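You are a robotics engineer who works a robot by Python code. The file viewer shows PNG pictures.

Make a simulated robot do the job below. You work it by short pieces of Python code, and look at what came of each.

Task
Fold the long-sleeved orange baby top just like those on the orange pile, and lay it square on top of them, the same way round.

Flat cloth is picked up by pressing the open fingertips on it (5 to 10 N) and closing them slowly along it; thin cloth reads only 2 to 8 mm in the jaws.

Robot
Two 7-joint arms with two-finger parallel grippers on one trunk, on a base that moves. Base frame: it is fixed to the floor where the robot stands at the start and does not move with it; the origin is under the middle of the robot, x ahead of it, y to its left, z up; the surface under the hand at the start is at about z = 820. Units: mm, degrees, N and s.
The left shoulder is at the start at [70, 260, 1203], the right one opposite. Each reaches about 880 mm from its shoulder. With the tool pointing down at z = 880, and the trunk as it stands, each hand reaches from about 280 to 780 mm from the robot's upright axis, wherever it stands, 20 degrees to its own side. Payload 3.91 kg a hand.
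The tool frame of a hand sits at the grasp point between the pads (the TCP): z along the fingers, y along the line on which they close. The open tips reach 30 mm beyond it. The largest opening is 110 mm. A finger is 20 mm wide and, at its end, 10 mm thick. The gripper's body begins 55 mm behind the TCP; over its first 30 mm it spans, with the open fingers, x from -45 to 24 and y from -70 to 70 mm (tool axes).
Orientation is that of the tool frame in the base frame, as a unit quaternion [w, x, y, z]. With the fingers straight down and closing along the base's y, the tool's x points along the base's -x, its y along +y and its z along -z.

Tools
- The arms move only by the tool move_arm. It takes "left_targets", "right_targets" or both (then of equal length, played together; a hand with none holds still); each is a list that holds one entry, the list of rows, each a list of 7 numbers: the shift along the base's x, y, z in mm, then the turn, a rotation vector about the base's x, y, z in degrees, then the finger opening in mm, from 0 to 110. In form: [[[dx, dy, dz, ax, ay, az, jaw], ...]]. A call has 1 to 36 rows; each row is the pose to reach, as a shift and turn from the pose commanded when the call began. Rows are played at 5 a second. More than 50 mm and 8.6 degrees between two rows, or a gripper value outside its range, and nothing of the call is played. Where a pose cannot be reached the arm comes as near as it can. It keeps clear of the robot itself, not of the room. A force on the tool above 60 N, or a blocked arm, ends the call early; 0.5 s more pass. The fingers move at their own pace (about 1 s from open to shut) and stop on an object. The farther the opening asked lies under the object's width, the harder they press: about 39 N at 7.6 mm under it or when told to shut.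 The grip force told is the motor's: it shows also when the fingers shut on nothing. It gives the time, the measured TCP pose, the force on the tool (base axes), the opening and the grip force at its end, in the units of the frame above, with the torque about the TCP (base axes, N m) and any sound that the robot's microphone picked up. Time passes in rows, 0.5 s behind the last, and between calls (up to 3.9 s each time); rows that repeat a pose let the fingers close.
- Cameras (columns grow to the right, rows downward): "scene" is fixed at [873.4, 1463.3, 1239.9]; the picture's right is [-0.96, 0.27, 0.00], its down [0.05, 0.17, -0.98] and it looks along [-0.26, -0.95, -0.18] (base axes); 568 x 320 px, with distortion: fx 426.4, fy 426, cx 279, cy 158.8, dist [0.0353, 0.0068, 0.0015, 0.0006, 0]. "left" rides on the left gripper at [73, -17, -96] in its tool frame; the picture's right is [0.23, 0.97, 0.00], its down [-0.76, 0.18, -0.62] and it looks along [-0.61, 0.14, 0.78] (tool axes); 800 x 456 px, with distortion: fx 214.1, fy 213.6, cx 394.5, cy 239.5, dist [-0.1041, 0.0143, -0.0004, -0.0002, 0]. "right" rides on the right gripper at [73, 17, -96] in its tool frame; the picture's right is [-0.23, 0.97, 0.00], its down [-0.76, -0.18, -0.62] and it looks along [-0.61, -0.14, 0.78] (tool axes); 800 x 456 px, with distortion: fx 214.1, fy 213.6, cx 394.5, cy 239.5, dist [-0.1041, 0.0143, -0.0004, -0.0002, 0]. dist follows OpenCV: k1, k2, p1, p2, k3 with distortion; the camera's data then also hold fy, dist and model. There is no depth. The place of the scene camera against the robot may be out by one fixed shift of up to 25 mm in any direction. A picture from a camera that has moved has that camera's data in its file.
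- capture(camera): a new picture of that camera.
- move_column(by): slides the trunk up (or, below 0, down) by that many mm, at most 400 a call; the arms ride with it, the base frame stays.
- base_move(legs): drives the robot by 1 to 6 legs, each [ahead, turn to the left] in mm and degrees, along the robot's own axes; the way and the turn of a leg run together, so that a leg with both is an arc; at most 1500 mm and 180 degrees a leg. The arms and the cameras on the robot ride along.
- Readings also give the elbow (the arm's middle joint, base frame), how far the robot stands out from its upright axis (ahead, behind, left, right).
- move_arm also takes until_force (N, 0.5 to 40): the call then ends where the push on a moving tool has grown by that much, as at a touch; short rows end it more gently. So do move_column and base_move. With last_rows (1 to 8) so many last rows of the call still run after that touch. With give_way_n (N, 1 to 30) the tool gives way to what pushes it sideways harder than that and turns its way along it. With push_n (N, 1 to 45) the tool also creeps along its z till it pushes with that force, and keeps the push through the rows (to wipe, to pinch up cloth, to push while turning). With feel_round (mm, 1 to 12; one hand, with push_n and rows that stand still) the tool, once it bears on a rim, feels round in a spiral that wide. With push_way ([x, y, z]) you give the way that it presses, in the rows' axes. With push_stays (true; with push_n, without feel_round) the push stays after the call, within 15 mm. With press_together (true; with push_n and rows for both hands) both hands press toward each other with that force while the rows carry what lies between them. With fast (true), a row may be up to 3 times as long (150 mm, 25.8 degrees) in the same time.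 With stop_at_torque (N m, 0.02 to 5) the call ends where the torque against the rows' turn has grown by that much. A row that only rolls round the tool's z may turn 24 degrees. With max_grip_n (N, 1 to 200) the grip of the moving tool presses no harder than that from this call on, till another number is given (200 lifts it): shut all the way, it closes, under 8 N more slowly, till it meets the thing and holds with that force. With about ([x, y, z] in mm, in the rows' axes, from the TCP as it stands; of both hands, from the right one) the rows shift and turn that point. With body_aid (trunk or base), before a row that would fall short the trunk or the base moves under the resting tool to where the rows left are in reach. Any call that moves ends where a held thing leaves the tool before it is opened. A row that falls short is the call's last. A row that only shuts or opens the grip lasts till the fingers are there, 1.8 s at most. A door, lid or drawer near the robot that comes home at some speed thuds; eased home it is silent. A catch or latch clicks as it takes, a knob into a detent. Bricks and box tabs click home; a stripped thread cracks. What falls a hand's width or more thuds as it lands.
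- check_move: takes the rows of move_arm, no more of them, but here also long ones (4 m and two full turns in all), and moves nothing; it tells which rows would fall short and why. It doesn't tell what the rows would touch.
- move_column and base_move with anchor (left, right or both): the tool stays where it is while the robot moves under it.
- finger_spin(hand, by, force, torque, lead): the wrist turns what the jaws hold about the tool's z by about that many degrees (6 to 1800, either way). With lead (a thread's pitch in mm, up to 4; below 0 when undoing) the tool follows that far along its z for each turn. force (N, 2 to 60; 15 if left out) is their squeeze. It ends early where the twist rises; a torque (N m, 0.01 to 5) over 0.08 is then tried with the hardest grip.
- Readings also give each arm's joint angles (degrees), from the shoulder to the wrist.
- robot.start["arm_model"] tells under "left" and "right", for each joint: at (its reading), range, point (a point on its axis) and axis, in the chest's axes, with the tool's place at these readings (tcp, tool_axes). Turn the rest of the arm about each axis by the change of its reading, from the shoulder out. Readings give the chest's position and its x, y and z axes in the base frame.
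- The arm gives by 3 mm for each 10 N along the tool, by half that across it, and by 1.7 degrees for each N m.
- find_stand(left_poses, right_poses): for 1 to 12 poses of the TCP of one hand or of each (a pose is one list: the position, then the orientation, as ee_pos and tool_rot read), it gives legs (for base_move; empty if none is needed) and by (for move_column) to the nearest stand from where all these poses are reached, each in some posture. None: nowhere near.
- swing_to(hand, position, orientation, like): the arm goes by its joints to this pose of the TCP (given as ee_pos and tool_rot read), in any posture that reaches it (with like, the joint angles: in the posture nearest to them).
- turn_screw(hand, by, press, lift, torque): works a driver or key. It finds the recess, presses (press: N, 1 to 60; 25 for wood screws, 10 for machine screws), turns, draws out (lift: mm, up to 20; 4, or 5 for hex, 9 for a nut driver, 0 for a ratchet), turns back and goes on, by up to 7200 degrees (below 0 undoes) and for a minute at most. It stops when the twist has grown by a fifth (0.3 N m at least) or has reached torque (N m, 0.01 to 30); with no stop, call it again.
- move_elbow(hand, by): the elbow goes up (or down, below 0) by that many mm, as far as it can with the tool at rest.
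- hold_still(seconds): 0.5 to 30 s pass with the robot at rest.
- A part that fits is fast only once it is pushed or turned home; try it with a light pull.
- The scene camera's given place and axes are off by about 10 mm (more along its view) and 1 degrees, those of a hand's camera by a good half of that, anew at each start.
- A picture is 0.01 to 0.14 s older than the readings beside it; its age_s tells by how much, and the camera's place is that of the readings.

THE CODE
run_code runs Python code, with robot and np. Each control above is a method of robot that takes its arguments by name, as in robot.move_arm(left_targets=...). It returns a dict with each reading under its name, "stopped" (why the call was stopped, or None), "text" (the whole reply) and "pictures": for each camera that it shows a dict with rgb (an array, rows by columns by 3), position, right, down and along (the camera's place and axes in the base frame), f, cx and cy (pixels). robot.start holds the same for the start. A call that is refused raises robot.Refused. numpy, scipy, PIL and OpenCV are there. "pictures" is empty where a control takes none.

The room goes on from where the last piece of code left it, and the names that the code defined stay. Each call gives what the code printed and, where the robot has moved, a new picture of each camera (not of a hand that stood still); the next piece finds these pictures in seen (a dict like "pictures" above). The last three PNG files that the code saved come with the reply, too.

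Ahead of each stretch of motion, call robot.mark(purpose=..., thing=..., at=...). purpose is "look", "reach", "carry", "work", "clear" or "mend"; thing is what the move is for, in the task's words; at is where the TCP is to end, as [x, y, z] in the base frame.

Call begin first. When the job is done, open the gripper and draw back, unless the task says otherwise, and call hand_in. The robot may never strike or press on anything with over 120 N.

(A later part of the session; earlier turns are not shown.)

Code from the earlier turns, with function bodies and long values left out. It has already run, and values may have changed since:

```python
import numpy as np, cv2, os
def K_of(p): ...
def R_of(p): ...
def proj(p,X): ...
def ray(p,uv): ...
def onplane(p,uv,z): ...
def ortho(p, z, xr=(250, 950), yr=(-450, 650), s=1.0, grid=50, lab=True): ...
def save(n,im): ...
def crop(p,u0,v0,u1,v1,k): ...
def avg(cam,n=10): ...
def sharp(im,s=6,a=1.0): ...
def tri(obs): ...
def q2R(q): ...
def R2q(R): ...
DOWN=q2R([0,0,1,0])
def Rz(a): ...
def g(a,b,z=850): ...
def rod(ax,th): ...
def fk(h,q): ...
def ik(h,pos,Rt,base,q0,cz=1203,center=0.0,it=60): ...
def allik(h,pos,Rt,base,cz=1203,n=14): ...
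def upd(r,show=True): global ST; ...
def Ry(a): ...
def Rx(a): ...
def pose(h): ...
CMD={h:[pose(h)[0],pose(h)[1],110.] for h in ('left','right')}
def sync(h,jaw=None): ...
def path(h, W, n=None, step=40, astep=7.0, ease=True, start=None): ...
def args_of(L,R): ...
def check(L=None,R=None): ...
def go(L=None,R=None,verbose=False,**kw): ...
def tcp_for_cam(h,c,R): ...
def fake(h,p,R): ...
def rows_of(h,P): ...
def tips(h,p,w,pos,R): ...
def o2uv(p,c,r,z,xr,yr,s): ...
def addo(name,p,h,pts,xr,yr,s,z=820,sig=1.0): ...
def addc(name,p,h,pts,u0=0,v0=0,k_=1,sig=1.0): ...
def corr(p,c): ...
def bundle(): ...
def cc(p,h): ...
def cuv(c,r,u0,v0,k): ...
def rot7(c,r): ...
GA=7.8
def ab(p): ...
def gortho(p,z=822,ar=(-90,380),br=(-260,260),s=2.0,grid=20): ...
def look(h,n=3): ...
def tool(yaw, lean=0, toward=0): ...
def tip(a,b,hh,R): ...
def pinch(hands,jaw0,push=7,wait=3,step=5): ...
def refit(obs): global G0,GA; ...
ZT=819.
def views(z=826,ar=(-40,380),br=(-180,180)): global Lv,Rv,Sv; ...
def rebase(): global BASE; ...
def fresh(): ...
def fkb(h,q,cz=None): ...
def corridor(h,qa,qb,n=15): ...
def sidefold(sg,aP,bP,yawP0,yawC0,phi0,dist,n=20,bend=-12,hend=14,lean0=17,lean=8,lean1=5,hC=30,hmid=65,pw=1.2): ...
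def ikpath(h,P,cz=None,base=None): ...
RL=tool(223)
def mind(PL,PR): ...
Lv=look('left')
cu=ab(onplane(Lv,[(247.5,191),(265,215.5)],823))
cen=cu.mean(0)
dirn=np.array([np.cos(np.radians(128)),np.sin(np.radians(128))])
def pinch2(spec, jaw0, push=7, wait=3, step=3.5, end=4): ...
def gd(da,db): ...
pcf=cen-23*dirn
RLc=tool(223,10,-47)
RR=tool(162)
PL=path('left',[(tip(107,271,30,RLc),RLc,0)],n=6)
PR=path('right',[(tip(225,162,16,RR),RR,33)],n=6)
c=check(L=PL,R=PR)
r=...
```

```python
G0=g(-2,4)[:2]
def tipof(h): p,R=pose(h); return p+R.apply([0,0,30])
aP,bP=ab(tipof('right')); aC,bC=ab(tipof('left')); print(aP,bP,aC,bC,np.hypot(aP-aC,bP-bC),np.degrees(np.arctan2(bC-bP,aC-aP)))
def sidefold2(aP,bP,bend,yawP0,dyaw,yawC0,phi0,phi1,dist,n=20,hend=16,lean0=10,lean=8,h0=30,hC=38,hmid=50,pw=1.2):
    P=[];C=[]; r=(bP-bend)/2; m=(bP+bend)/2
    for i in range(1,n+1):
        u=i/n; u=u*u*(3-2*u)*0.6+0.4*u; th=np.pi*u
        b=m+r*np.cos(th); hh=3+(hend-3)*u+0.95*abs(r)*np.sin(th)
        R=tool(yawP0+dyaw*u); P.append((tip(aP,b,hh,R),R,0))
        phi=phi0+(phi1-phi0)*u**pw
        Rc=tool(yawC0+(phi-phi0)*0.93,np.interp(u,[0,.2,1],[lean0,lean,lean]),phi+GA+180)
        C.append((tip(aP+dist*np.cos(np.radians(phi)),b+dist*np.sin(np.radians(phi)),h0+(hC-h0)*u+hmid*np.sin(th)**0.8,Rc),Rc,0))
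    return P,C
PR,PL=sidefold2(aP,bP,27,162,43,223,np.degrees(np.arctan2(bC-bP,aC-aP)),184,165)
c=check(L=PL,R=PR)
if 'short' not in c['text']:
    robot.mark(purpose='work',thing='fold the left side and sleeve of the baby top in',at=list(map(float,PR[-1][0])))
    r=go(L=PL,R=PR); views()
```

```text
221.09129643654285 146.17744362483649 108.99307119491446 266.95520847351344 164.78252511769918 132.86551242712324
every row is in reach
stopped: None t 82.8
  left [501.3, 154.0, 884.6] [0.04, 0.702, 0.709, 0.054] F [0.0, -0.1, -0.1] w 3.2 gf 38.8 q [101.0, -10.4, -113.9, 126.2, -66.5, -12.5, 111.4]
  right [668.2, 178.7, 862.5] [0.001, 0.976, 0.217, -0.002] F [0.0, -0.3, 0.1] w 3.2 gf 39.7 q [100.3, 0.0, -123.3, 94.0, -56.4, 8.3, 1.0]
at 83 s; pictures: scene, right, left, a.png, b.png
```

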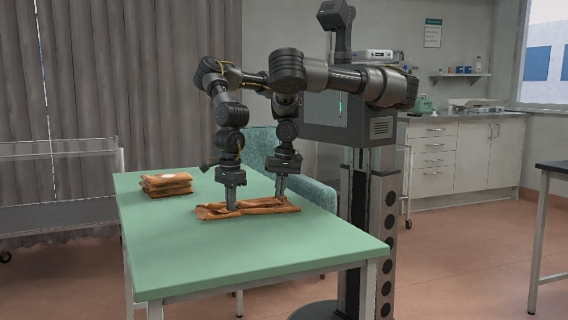

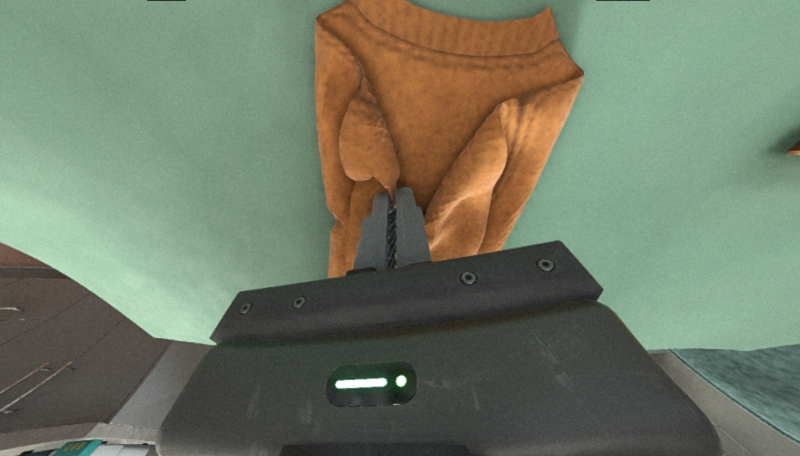

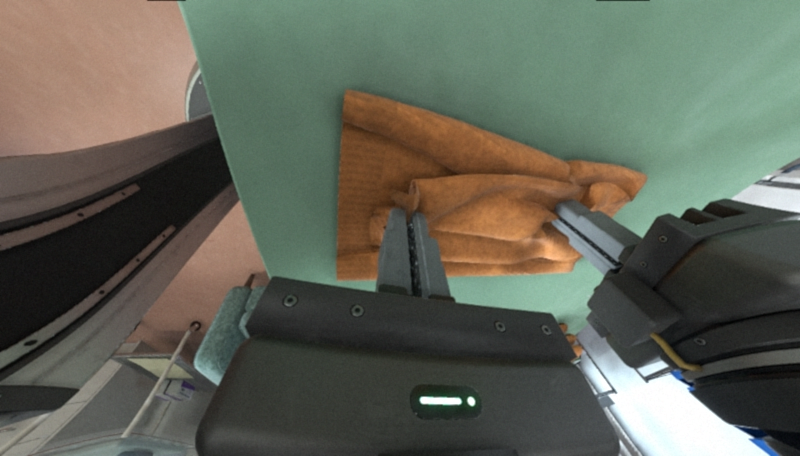

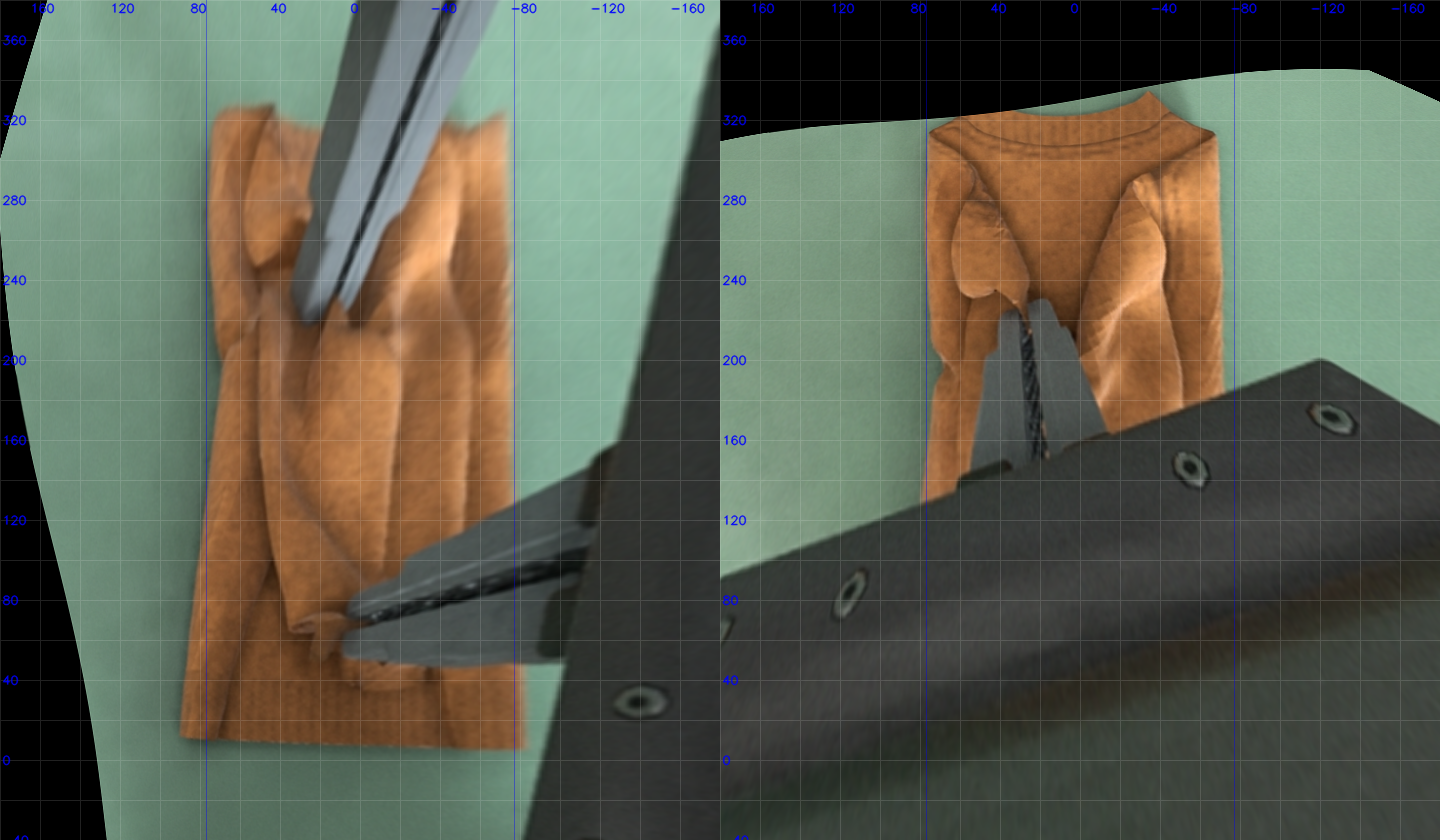

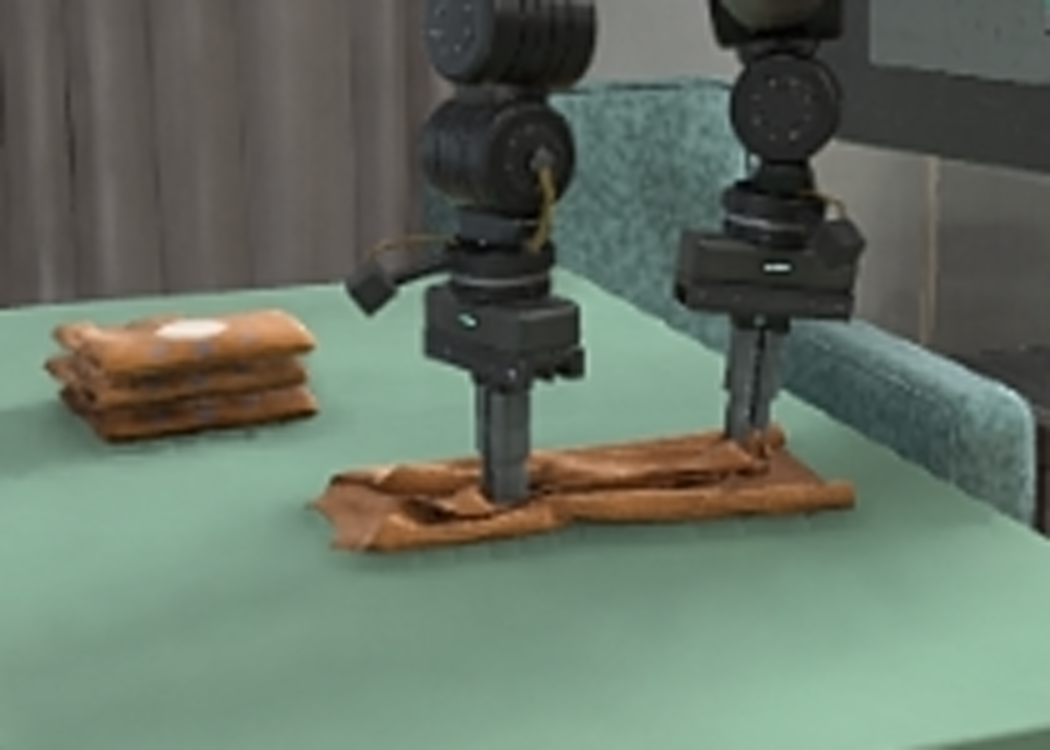

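```python
RLh=tool(272,2,5); RRh=CMD['right'][1]
robot.mark(purpose='work',thing='lay the left sleeve down the back',at=list(map(float,tip(53,8,10,RLh))))
PL=path('left',[(tip(54,9,20,RLh),RLh,0)],n=3)+[(tip(53,8,hh,RLh),RLh,0) for hh in (16,12,9,6)]
r=go(L=PL,until_force=2)
hh=tipof('left')[2]-ZT; print(hh)
PL=[(tip(53-(j-4)/2,8,hh-0.5,RLh),RLh,j) for j in (12,16,20,24,28,32,35,35)]
PR=[(CMD['right'][0],RRh,j) for j in (12,16,20,24,24,24,24,24)]
r=go(L=PL,R=PR)
PL2=path('left',[(tip(38,8,50,RLh),RLh,35),(tip(45,50,110,tool(250)),tool(250),35)],n=7)
PR2=path('right',[(tip(aP,27,55,RRh),RRh,26),(tip(255,-5,130,tool(190)),tool(190),34)],n=7)
c=check(L=PL2,R=PR2)
if 'short' not in c['text']:
    robot.mark(purpose='clear',thing='left sleeve of the baby top',at=list(map(float,PL2[-1][0])))
    r=go(L=PL2,R=PR2); views(828)
```

```text
stopped: stopped in row 7 (left hand): the force on the tool changed by as much as was asked; the commanded pose now lies on the row's line, as far along as the tool got t 85.0
  left [501.7, 146.8, 858.3] [0.011, 0.695, 0.719, 0.01] F [-0.2, 0.0, 1.2] w 3.2 gf 39.3 q [97.1, -9.6, -115.7, 120.0, -63.4, -8.6, 105.7]
  right [668.2, 178.8, 862.6] [0.001, 0.976, 0.216, -0.002] F [0.0, 0.0, 0.1] w 3.2 gf 38.5 q [100.4, 0.0, -123.2, 94.0, -56.4, 8.3, 1.0]
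  sync left err 3.5
9.313257255747999
stopped: None t 86.6
  left [484.9, 146.0, 857.5] [0.01, 0.695, 0.719, 0.015] F [0.4, 0.2, 0.2] w 35.4 gf 0.3 q [96.8, -10.7, -115.8, 123.1, -64.4, -10.4, 109.8]
  right [668.5, 178.8, 862.6] [0.001, 0.976, 0.216, -0.002] F [-0.2, -0.5, -0.3] w 23.5 gf 0.1 q [100.3, 0.1, -123.2, 94.0, -56.4, 8.3, 1.1]
every row is in reach
stopped: None t 88.6
  left [490.3, 188.7, 959.1] [-0.001, 0.819, 0.574, 0.002] F [0.0, -0.1, 0.0] w 35.1 gf 0.1 q [110.0, -0.1, -106.4, 130.8, -65.1, 4.8, 86.4]
  right [705.1, 149.0, 976.8] [0.001, 0.996, 0.086, 0.0] F [-0.4, 0.1, -0.1] w 33.6 gf 0.1 q [111.5, 8.3, -116.4, 98.0, -64.4, 17.9, 11.5]
at 89 s; pictures: scene, right, left, a.png, b.png
```

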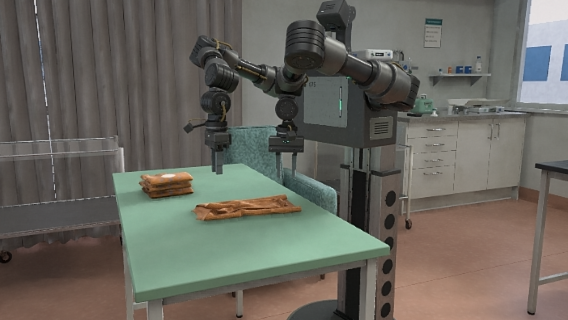

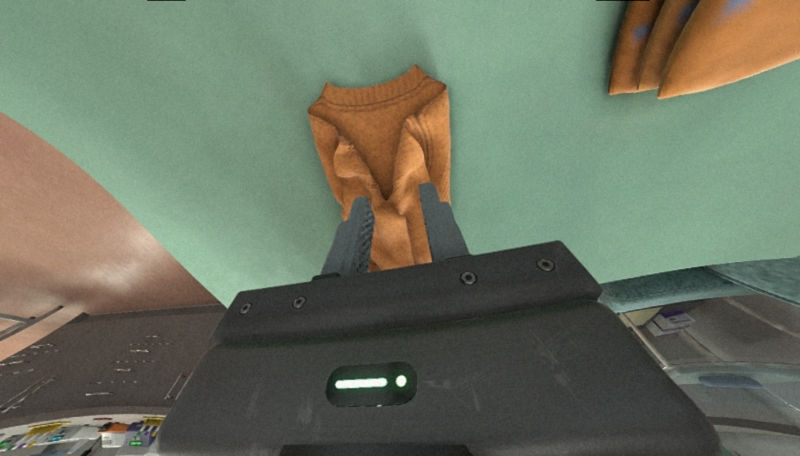

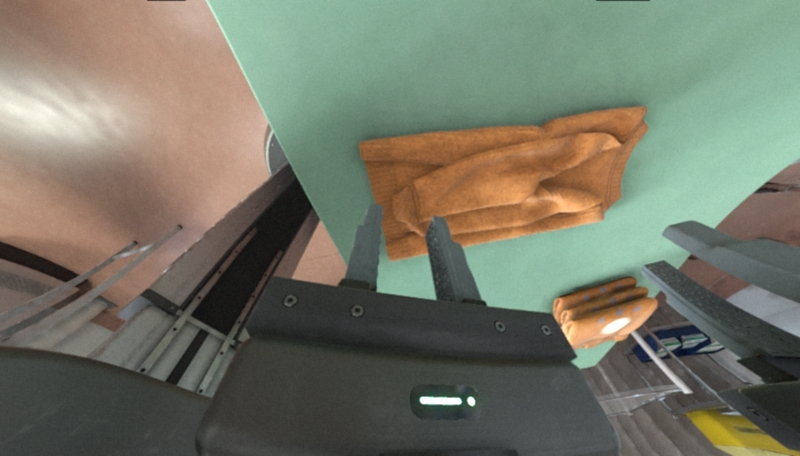

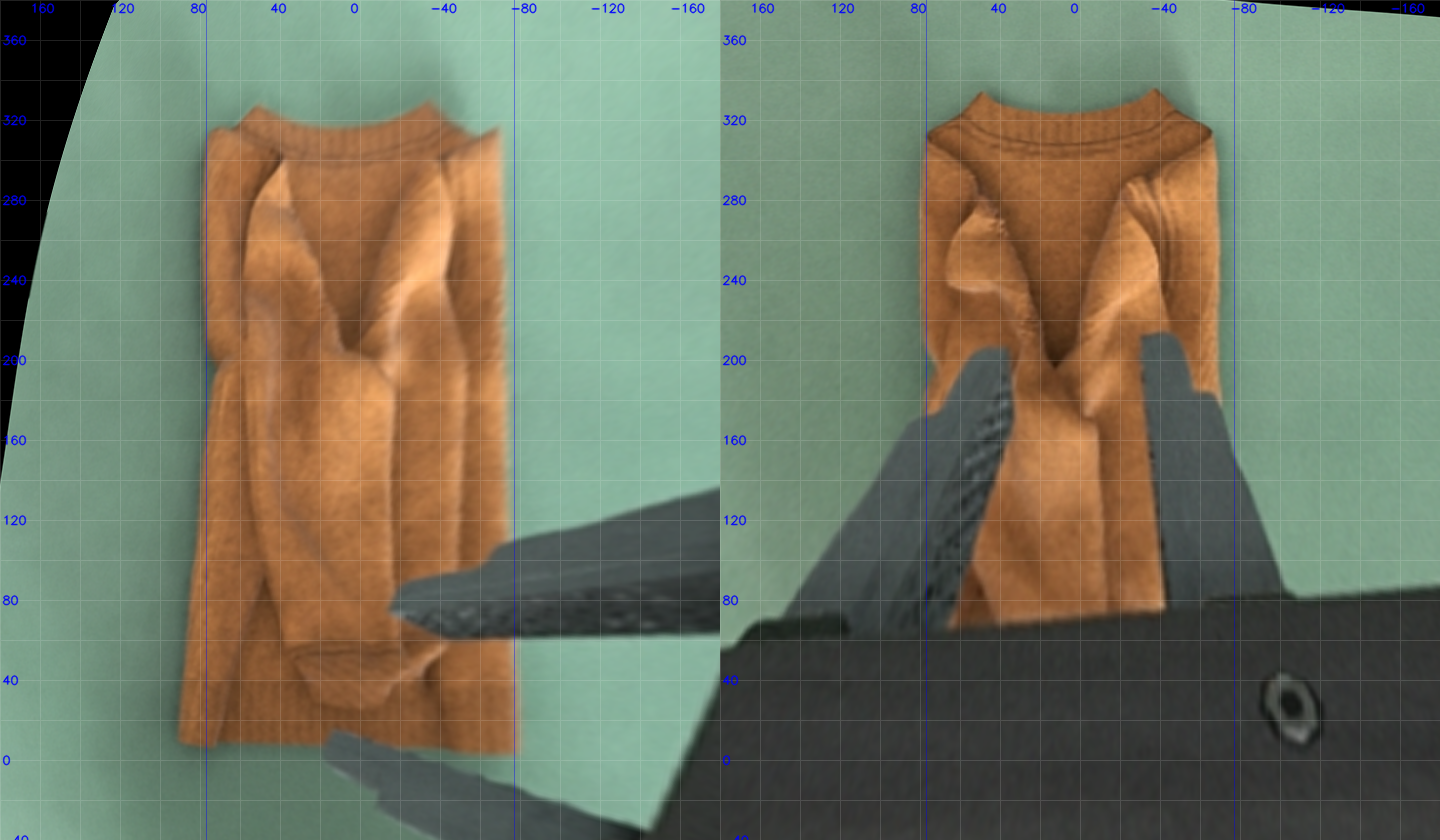

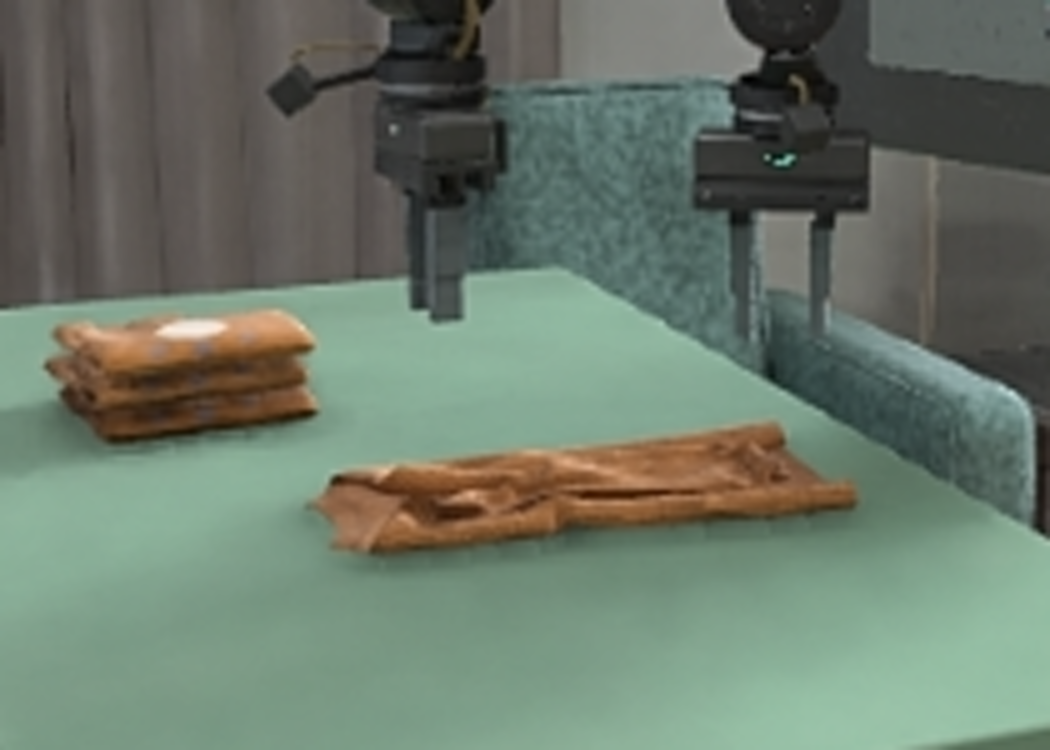

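```python
G0=g(3,5)[:2]
save('a.png',gortho(Rv,824,ar=(200,350),br=(-100,100),s=6,grid=10))
def stool(yaw,pitch,out,sg):
    # pitch: fingers lean towards +a; out: body leans outward (fingers inward)
    return Rz(GA)*Ry(-pitch)*Rx(-sg*out)*Rz(-GA)*Rz(yaw)*DOWN
for out in (0,4,8):
    RL=stool(270+GA,-8,out,1); RR=stool(90+GA,-8,out,-1)
    PR=path('right',[(tip(290,-75,90,tool(130)),tool(130),34),(tip(296,-57,25,RR),RR,32)],n=16)
    PL=path('left',[(tip(150,95,100,tool(268)),tool(268),34),(tip(270,80,60,RL),RL,32),(tip(296,57,25,RL),RL,32)],n=16)
    print(out,RL.apply([0,0,1]).round(2),mind(PL,PR)); c=check(L=PL,R=PR)
```

```text
0 [-0.14 -0.01 -0.99] [216, 214, 212, 212, 212, 210, 204, 195, 185, 174, 164, 154, 142, 127, 117, 114]
every row is in reach
4 [-0.13 -0.08 -0.99] [216, 214, 212, 212, 212, 210, 204, 195, 185, 175, 165, 157, 146, 131, 121, 118]
every row is in reach
8 [-0.13 -0.15 -0.98] [216, 214, 212, 212, 212, 211, 205, 196, 186, 175, 167, 159, 150, 135, 126, 122]
every row is in reach
at 89 s; pictures: scene, a.png
```

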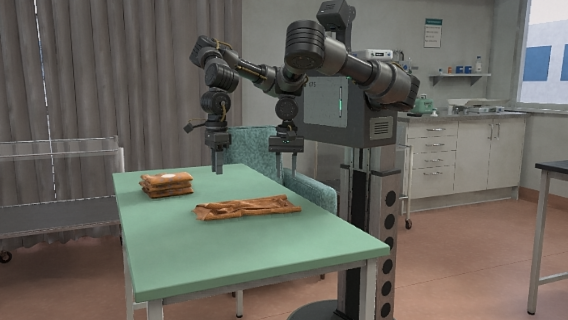

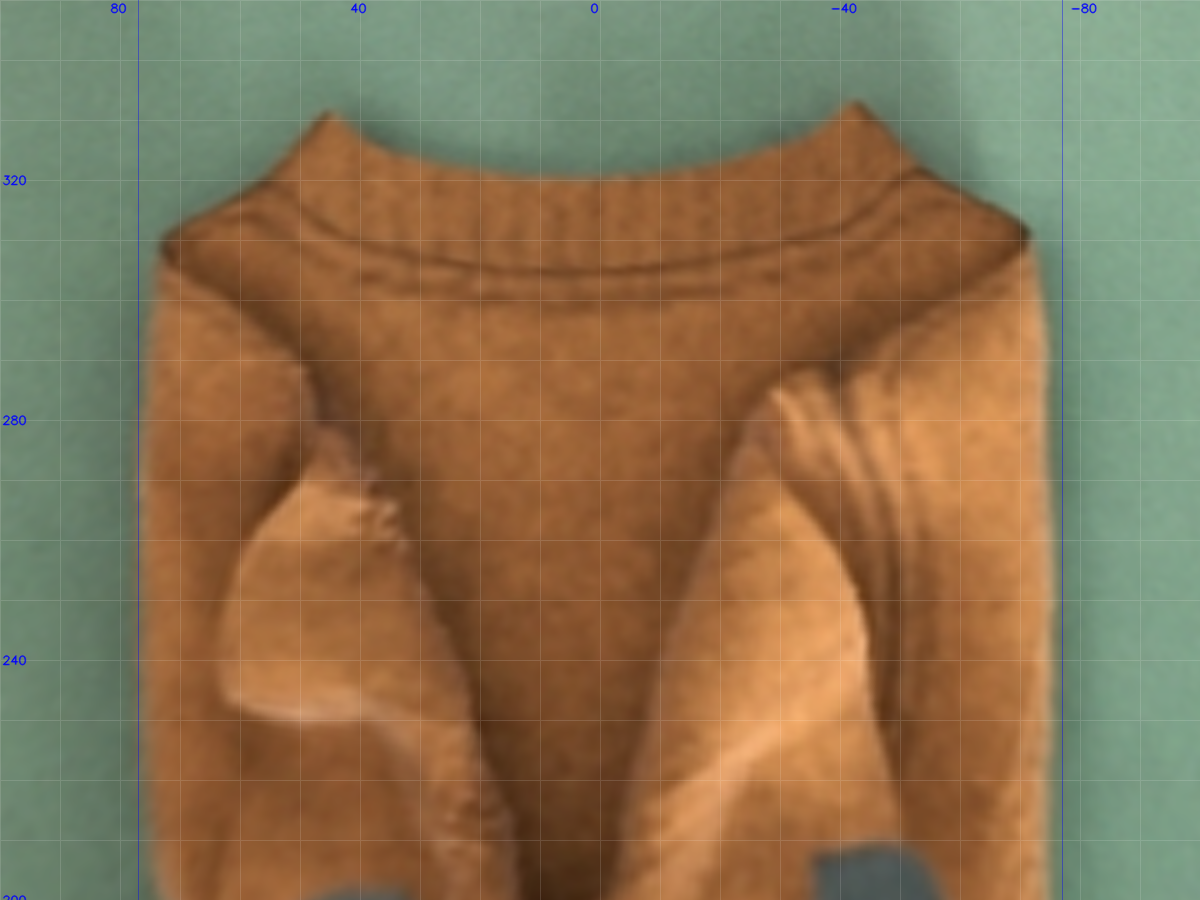

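```python
RL=stool(270+GA,-7,3,1); RR=stool(90+GA,-7,3,-1)
PR=path('right',[(tip(290,-75,90,tool(130)),tool(130),34),(tip(298,-55,28,RR),RR,32)],n=16)
PL=path('left',[(tip(150,95,100,tool(268)),tool(268),34),(tip(270,80,60,RL),RL,32),(tip(297,56,28,RL),RL,32)],n=16)
c=check(L=PL,R=PR)
if 'short' not in c['text']:
    robot.mark(purpose='reach',thing='shoulders of the baby top',at=list(map(float,tip(297,56,5,RL))))
    r=go(L=PL,R=PR); views(825,ar=(120,380),br=(-150,150))
```

```text
every row is in reach
stopped: None t 92.3
  left [746.4, 222.5, 876.5] [-0.023, 0.674, 0.736, -0.06] F [0.1, 0.1, 0.0] w 32.2 gf 0.0 q [94.7, -18.2, -129.3, 45.4, -64.1, 37.9, 50.9]
  right [757.9, 107.8, 874.9] [0.027, 0.733, -0.677, -0.063] F [0.5, -0.2, 0.2] w 33.6 gf 0.1 q [94.1, 17.0, -111.9, 84.3, -67.1, 13.4, 86.1]
at 92 s; pictures: scene, right, left, a.png, b.png
```

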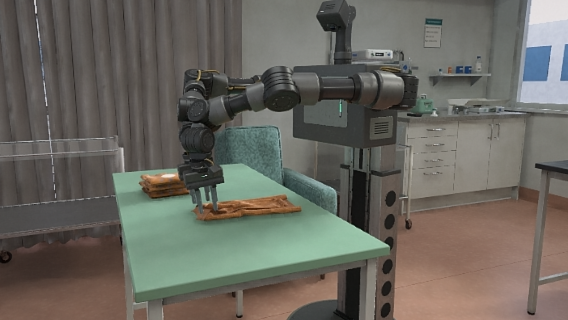

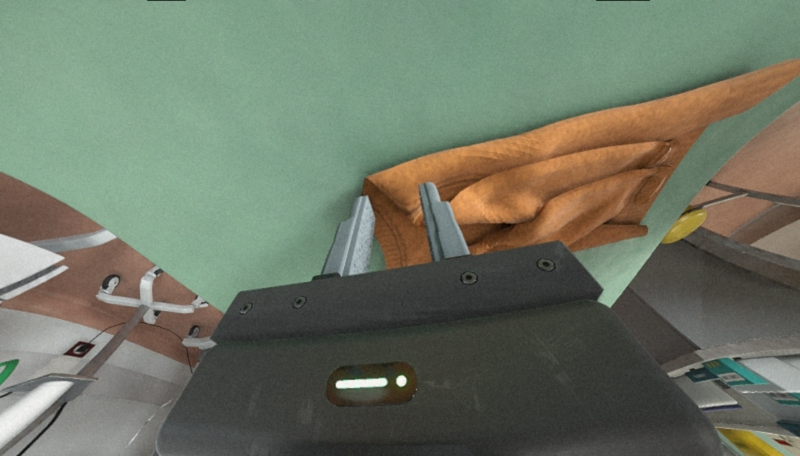

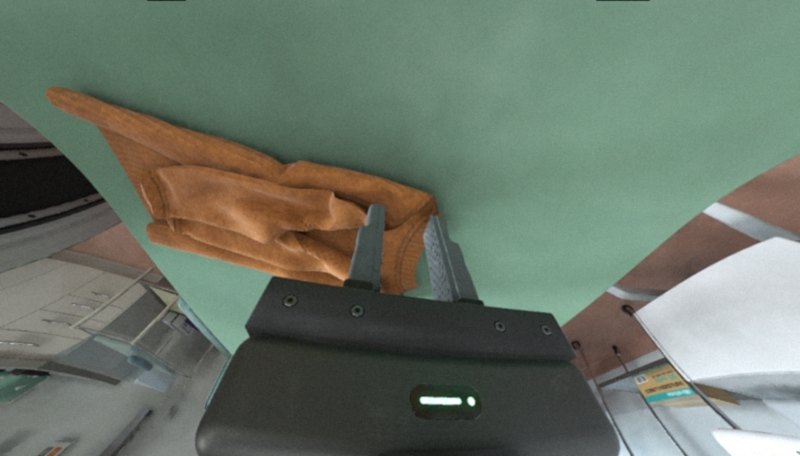

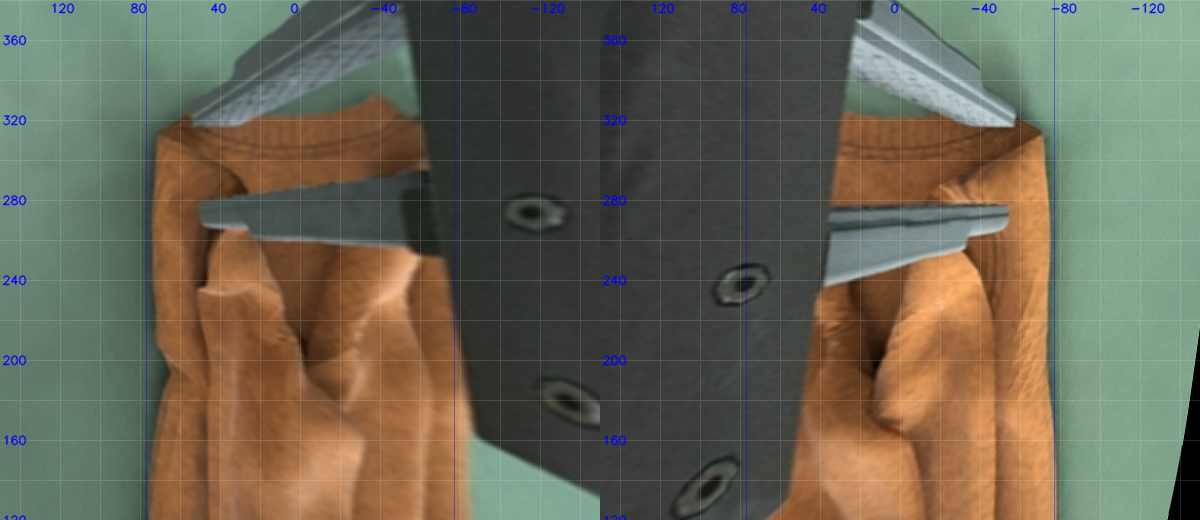

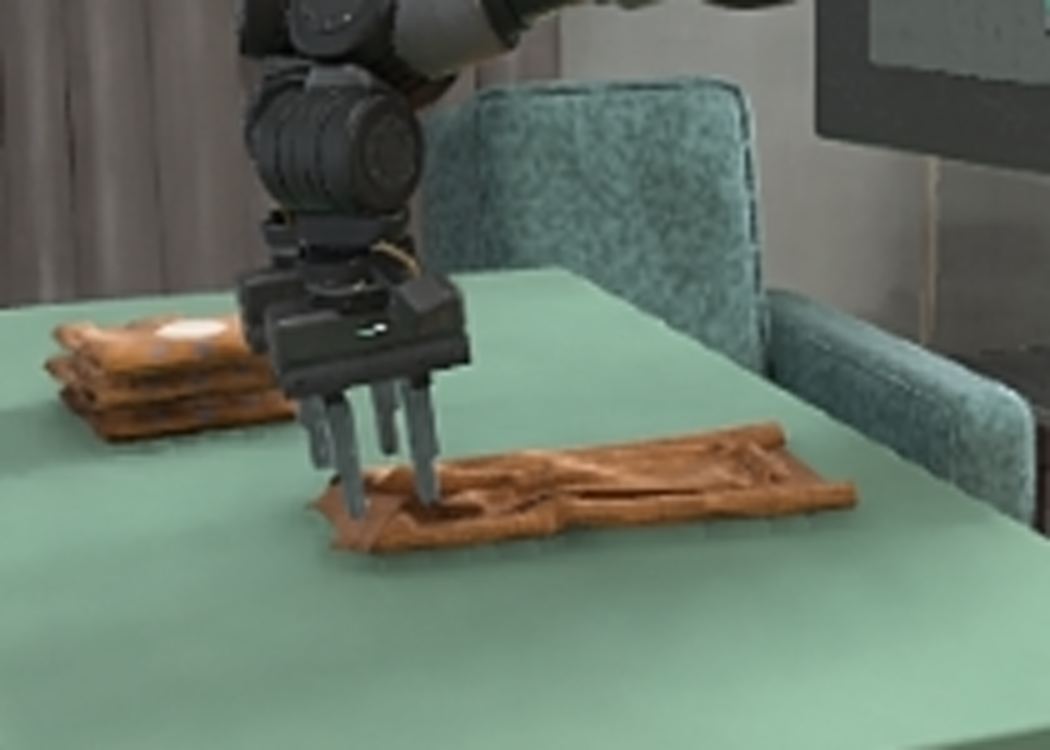

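```python
hs=(22,17,12,8,4,0,-3)
r=go(L=[(tip(297,56,hh,RL),RL,32) for hh in hs],R=[(tip(298,-55,hh,RR),RR,32) for hh in hs],until_force=3)
print(tipof('left')[2]-ZT,tipof('right')[2]-ZT)
if r['stopped']:
    r=pinch2({'left':gd(-1,0),'right':gd(-1,0)},32,wait=4)
    print(ab(tipof('left')),ab(tipof('right')),tipof('left')[2]-ZT,tipof('right')[2]-ZT)
    Lv=look('left'); Rv=look('right'); Sv=look('scene',4)
    save('a.png',np.hstack([crop(Lv,330,150,490,270,4),crop(Rv,310,130,470,250,4)])); save('b.png',crop(Sv,130,110,340,260,5))
```

```text
stopped: stopped in row 6 (right hand): the force on the tool changed by as much as was asked; the commanded pose now lies on the row's line, as far along as the tool got t 94.1
  left [746.5, 222.7, 855.9] [-0.023, 0.674, 0.736, -0.06] F [-0.3, -0.1, 0.4] w 32.2 gf 0.0 q [92.1, -19.0, -130.9, 43.0, -62.9, 37.6, 50.4]
  right [758.3, 107.5, 854.2] [0.027, 0.733, -0.677, -0.063] F [0.3, 0.0, 0.3] w 30.7 gf 0.1 q [91.9, 16.6, -112.5, 82.7, -65.9, 12.0, 85.1]
  sync left err 10.2
  sync right err 8.6
7.147714980786873 5.481790954058511
stopped: None t 97.0
  left [733.2, 221.2, 853.8] [-0.022, 0.672, 0.738, -0.061] F [1.1, -0.4, 6.8] w 2.6 gf 39.3 q [92.5, -16.0, -126.7, 49.3, -63.6, 32.5, 52.7]
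  right [744.1, 106.6, 853.1] [0.027, 0.733, -0.676, -0.064] F [1.6, 0.7, 6.7] w 6.1 gf 6.8 q [91.4, 17.2, -111.5, 85.9, -66.1, 10.2, 87.4]
  sync left err 2.2
  sync right err 1.2
[283.20050515  56.02145174] [284.31251939 -55.83635593] 5.052190801382949 4.389763684953323
at 97 s; pictures: scene, right, left, a.png, b.png
```

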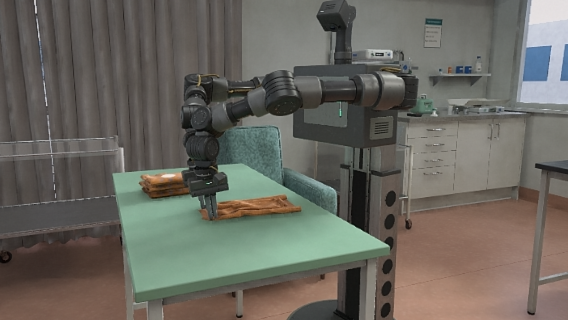

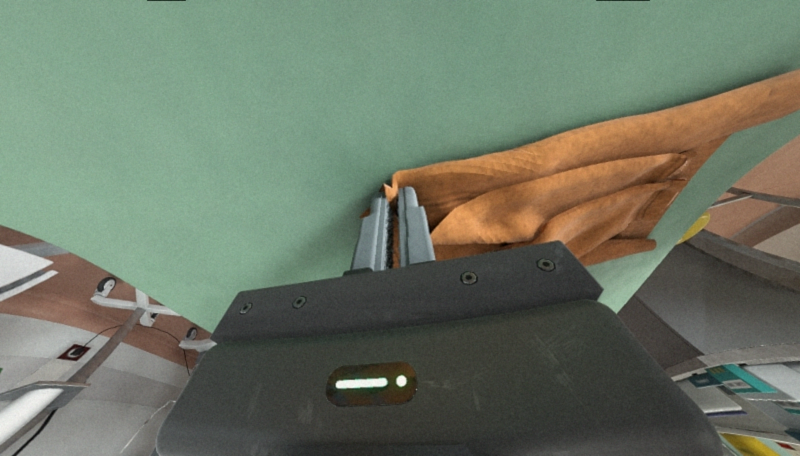

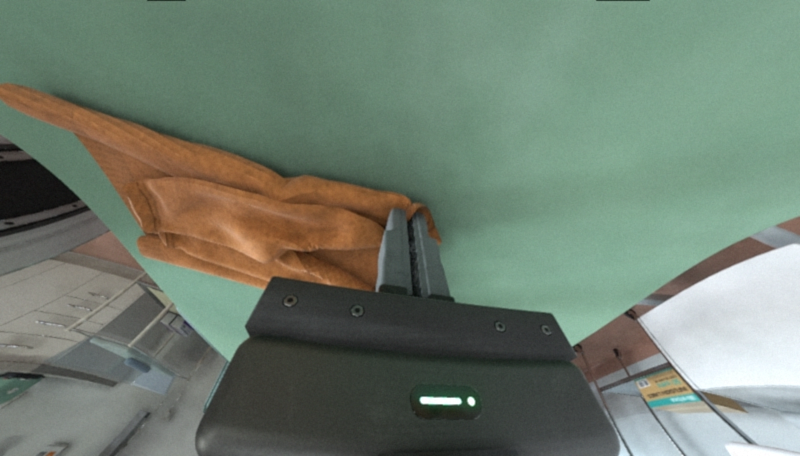

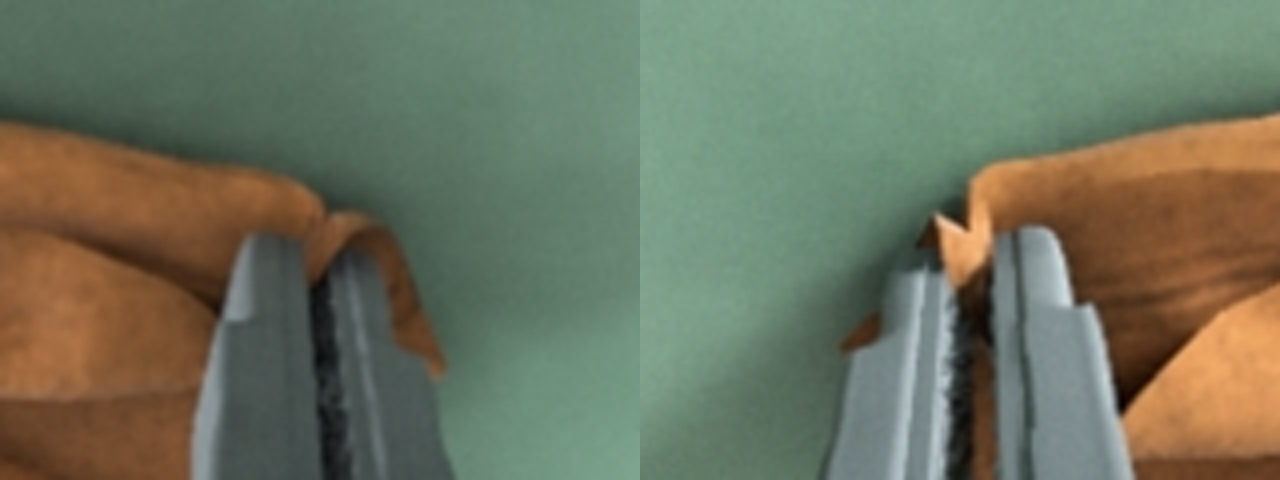

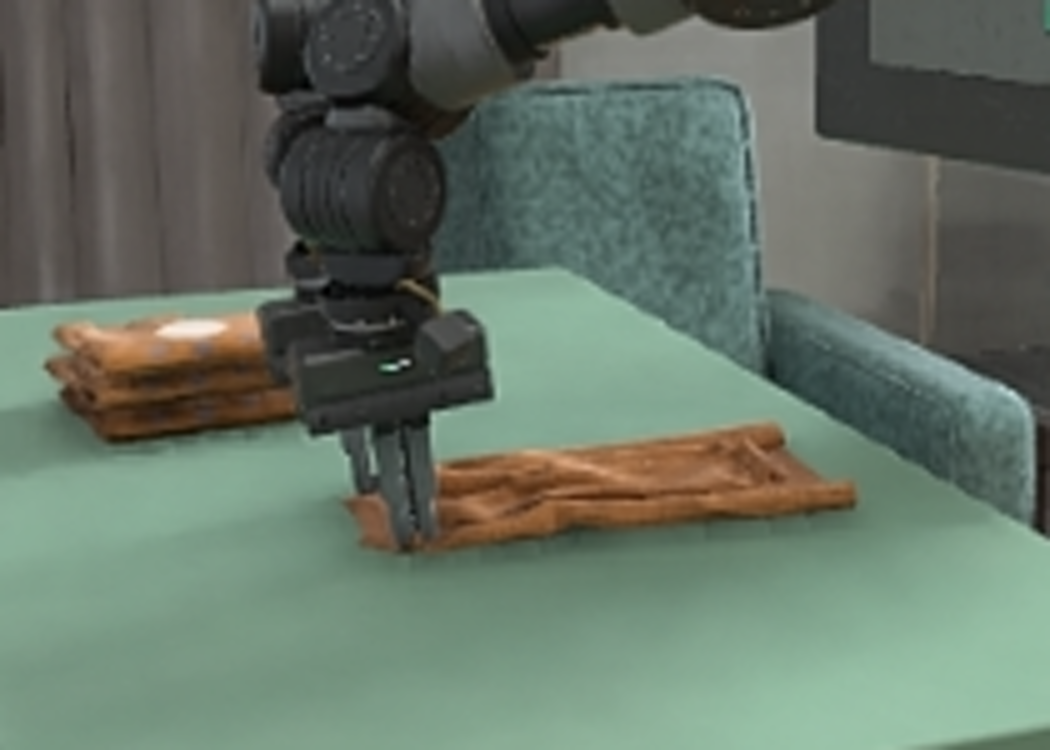

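```python
def halfarc(t0,t1,n,ac=170,r=113,rh=110,hend=30):
    L=[];Rr=[]
    for i in range(1,n+1):
        u=i/n; u=u*u*(3-2*u)*0.5+0.5*u; th=np.radians(t0+(t1-t0)*u); f=th/np.pi
        a=ac+r*np.cos(th); hh=5+(hend-5)*f+(rh-hend/2)*np.sin(th); pt=-7+19*f
        A=stool(270+GA,pt,3,1); B=stool(90+GA,pt,3,-1)
        L.append((tip(a,56,hh,A),A,0)); Rr.append((tip(a+1,-56,hh,B),B,0))
    return L,Rr
PL,PR=halfarc(0,115,14,rh=118)
c=check(L=PL,R=PR)
if 'short' not in c['text']:
    robot.mark(purpose='work',thing='fold the baby top in half',at=list(map(float,tip(60,56,30,RL))))
    r=go(L=PL,R=PR); print(ab(tipof('left')),tipof('left')[2]-ZT); views(828,ar=(-40,260),br=(-150,150))
```

```text
every row is in reach
stopped: None t 100.2
  left [565.8, 206.9, 960.1] [0.047, 0.678, 0.734, 0.014] F [-0.1, -0.9, -0.5] w 2.6 gf 38.7 q [105.8, 5.4, -104.8, 119.0, -68.4, 2.4, 94.9]
  right [576.7, 92.0, 960.2] [-0.051, 0.735, -0.676, 0.012] F [0.2, 0.3, -0.4] w 2.9 gf 39.0 q [108.8, 8.9, -107.5, 132.9, -69.0, -1.5, 139.8]
[121.28263026  55.71679841] 111.24417816944685
at 100 s; pictures: scene, right, left, a.png, b.png
```

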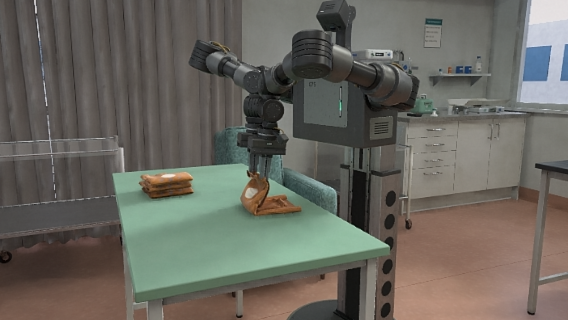

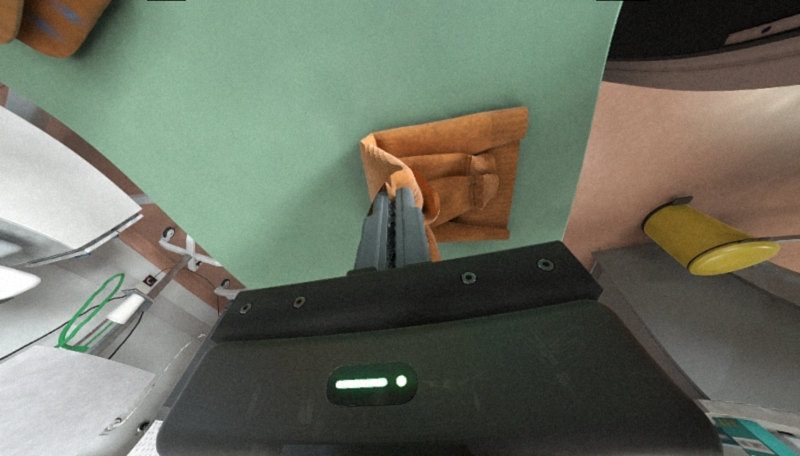

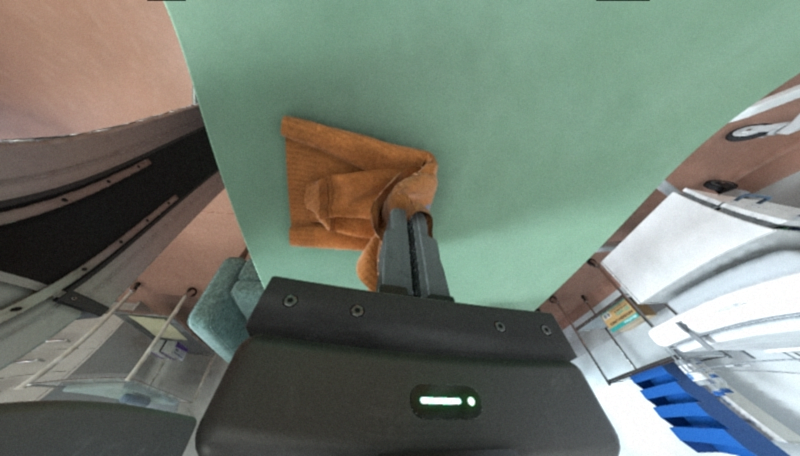

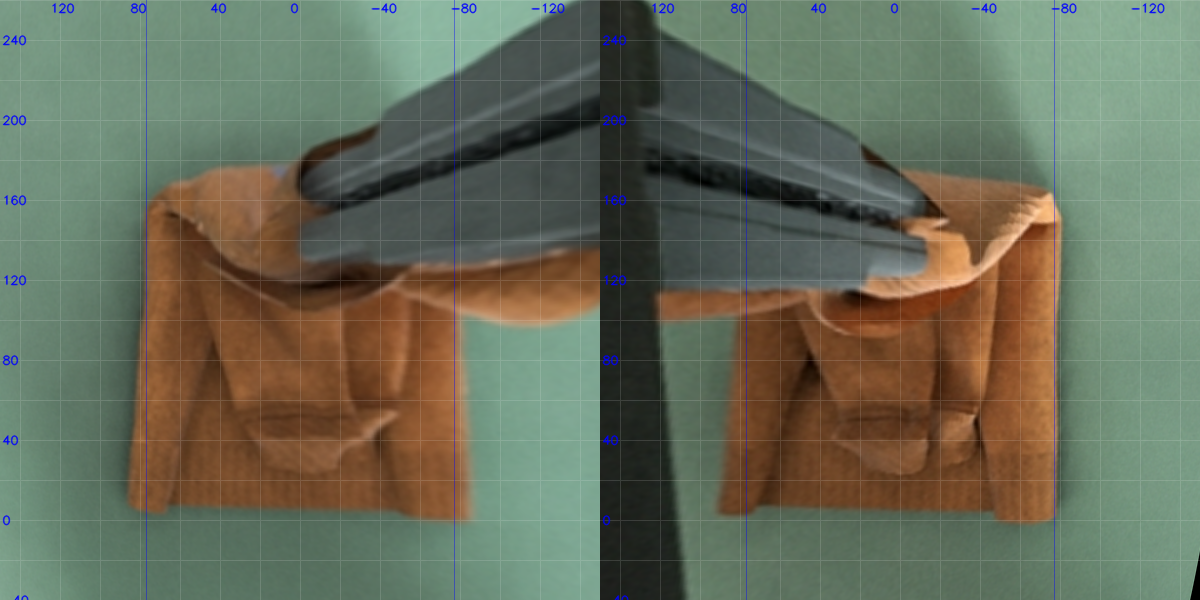

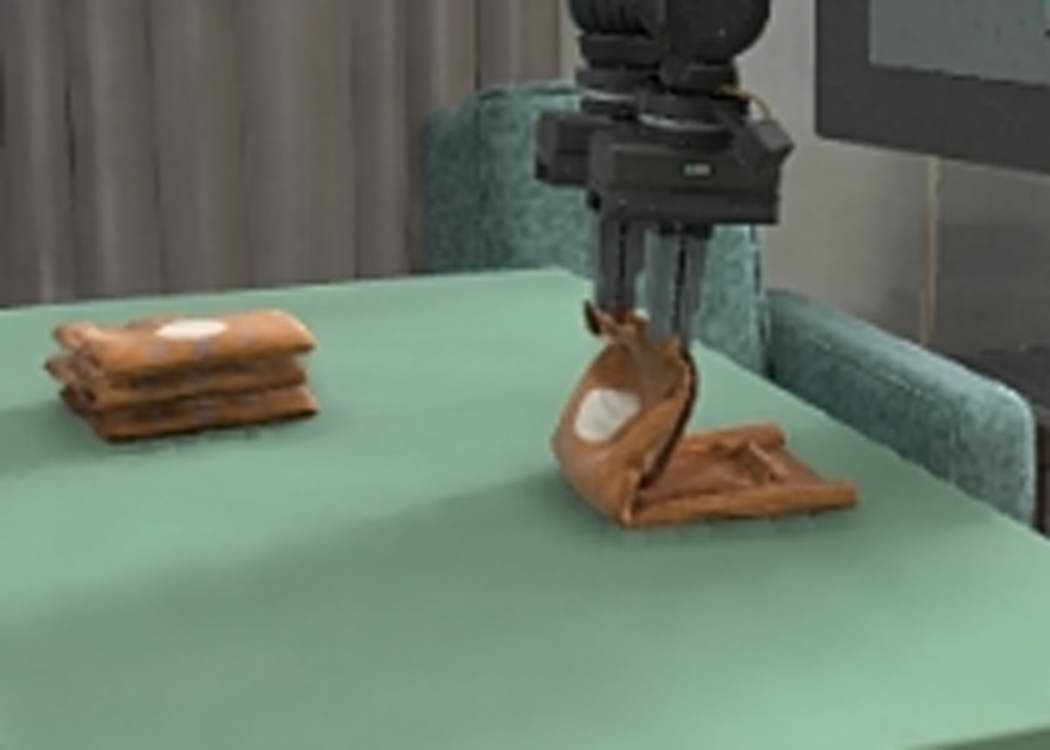

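```python
def down2(pt1,aend=57,hend=27,n=9):
    L=[];Rr=[]; a0_,h0_=121.3,112.
    t0=np.arctan2(h0_-12,a0_-163); t1=np.arctan2(hend-12,aend-163); r0=np.hypot(h0_-12,a0_-163); r1=np.hypot(hend-12,aend-163)
    for i in range(1,n+1):
        u=i/n; u=u*u*(3-2*u)*0.6+0.4*u; th=t0+(t1-t0)*u; r_=r0+(r1-r0)*u
        a=163+r_*np.cos(th); hh=12+r_*np.sin(th); pt=5+(pt1-5)*u
        A=stool(270+GA,pt,3,1); B=stool(90+GA,pt,3,-1)
        L.append((tip(a,56,hh,A),A,0)); Rr.append((tip(a,-56,hh,B),B,0))
    return L,Rr
for pt in (30,22,15):
    PL,PR=down2(pt); print(pt,ikpath('left',PL),ikpath('right',PR)); c=check(L=PL,R=PR)
```

```text
30 ([0.0, 0.0, 0.0, 0.0, 0.0, 0.0, 0.0, 0.5, 2.0], array([ 100,  -21, -131,  142,  -77,  -49,  148])) ([0.0, 0.0, 0.0, 0.0, 2.6, 16.3, 27.0, 34.5, 38.8], array([  99,  -21, -121,  135,  -82,  -22,  170]))
left hand would fall short: row 6, 7 (row 6: the arm would meet the other arm; short by 5.0 mm and 1.0 degrees; another posture of the arm reaches the last pose; with body_aid the robot looks for a place from which the rows are in reach)
right hand would fall short: row 6, 7, 8, 9 (row 6: joint 4, 7 at its end (1 is at the shoulder); short by 17.0 mm and 3.0 degrees; the last pose is in reach with the trunk moved by 150.0 mm; with body_aid the robot looks for a place from which the rows are in reach)
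22 ([0.0, 0.0, 0.0, 0.0, 0.0, 0.0, 0.0, 0.0, 0.0], array([  97,   -8, -120,  139,  -75,  -38,  127])) ([0.0, 0.0, 0.0, 0.0, 0.0, 0.4, 8.7, 14.4, 17.7], array([ 104,  -21, -124,  137,  -71,  -23,  170]))
left hand would fall short: row 8, 9 (row 8: the arm would meet the other arm; short by 6.0 mm and 1.0 degrees; another posture of the arm reaches the last pose; with body_aid the robot looks for a place from which the rows are in reach)
right hand would fall short: row 7, 8, 9 (row 7: the arm would meet the robot's body; short by 9.0 mm and 1.0 degrees; the last pose is in reach with the trunk moved by 100.0 mm; with body_aid the robot looks for a place from which the rows are in reach)
15 ([0.0, 0.0, 0.0, 0.0, 0.0, 0.0, 0.0, 0.0, 0.0], array([  96,   -1, -115,  135,  -72,  -28,  116])) ([0.0, 0.0, 0.0, 0.0, 0.0, 0.0, 0.0, 0.0, 0.0], array([  99,  -15, -119,  139,  -77,  -23,  170]))
every row is in reach
at 100 s; pictures: scene
```

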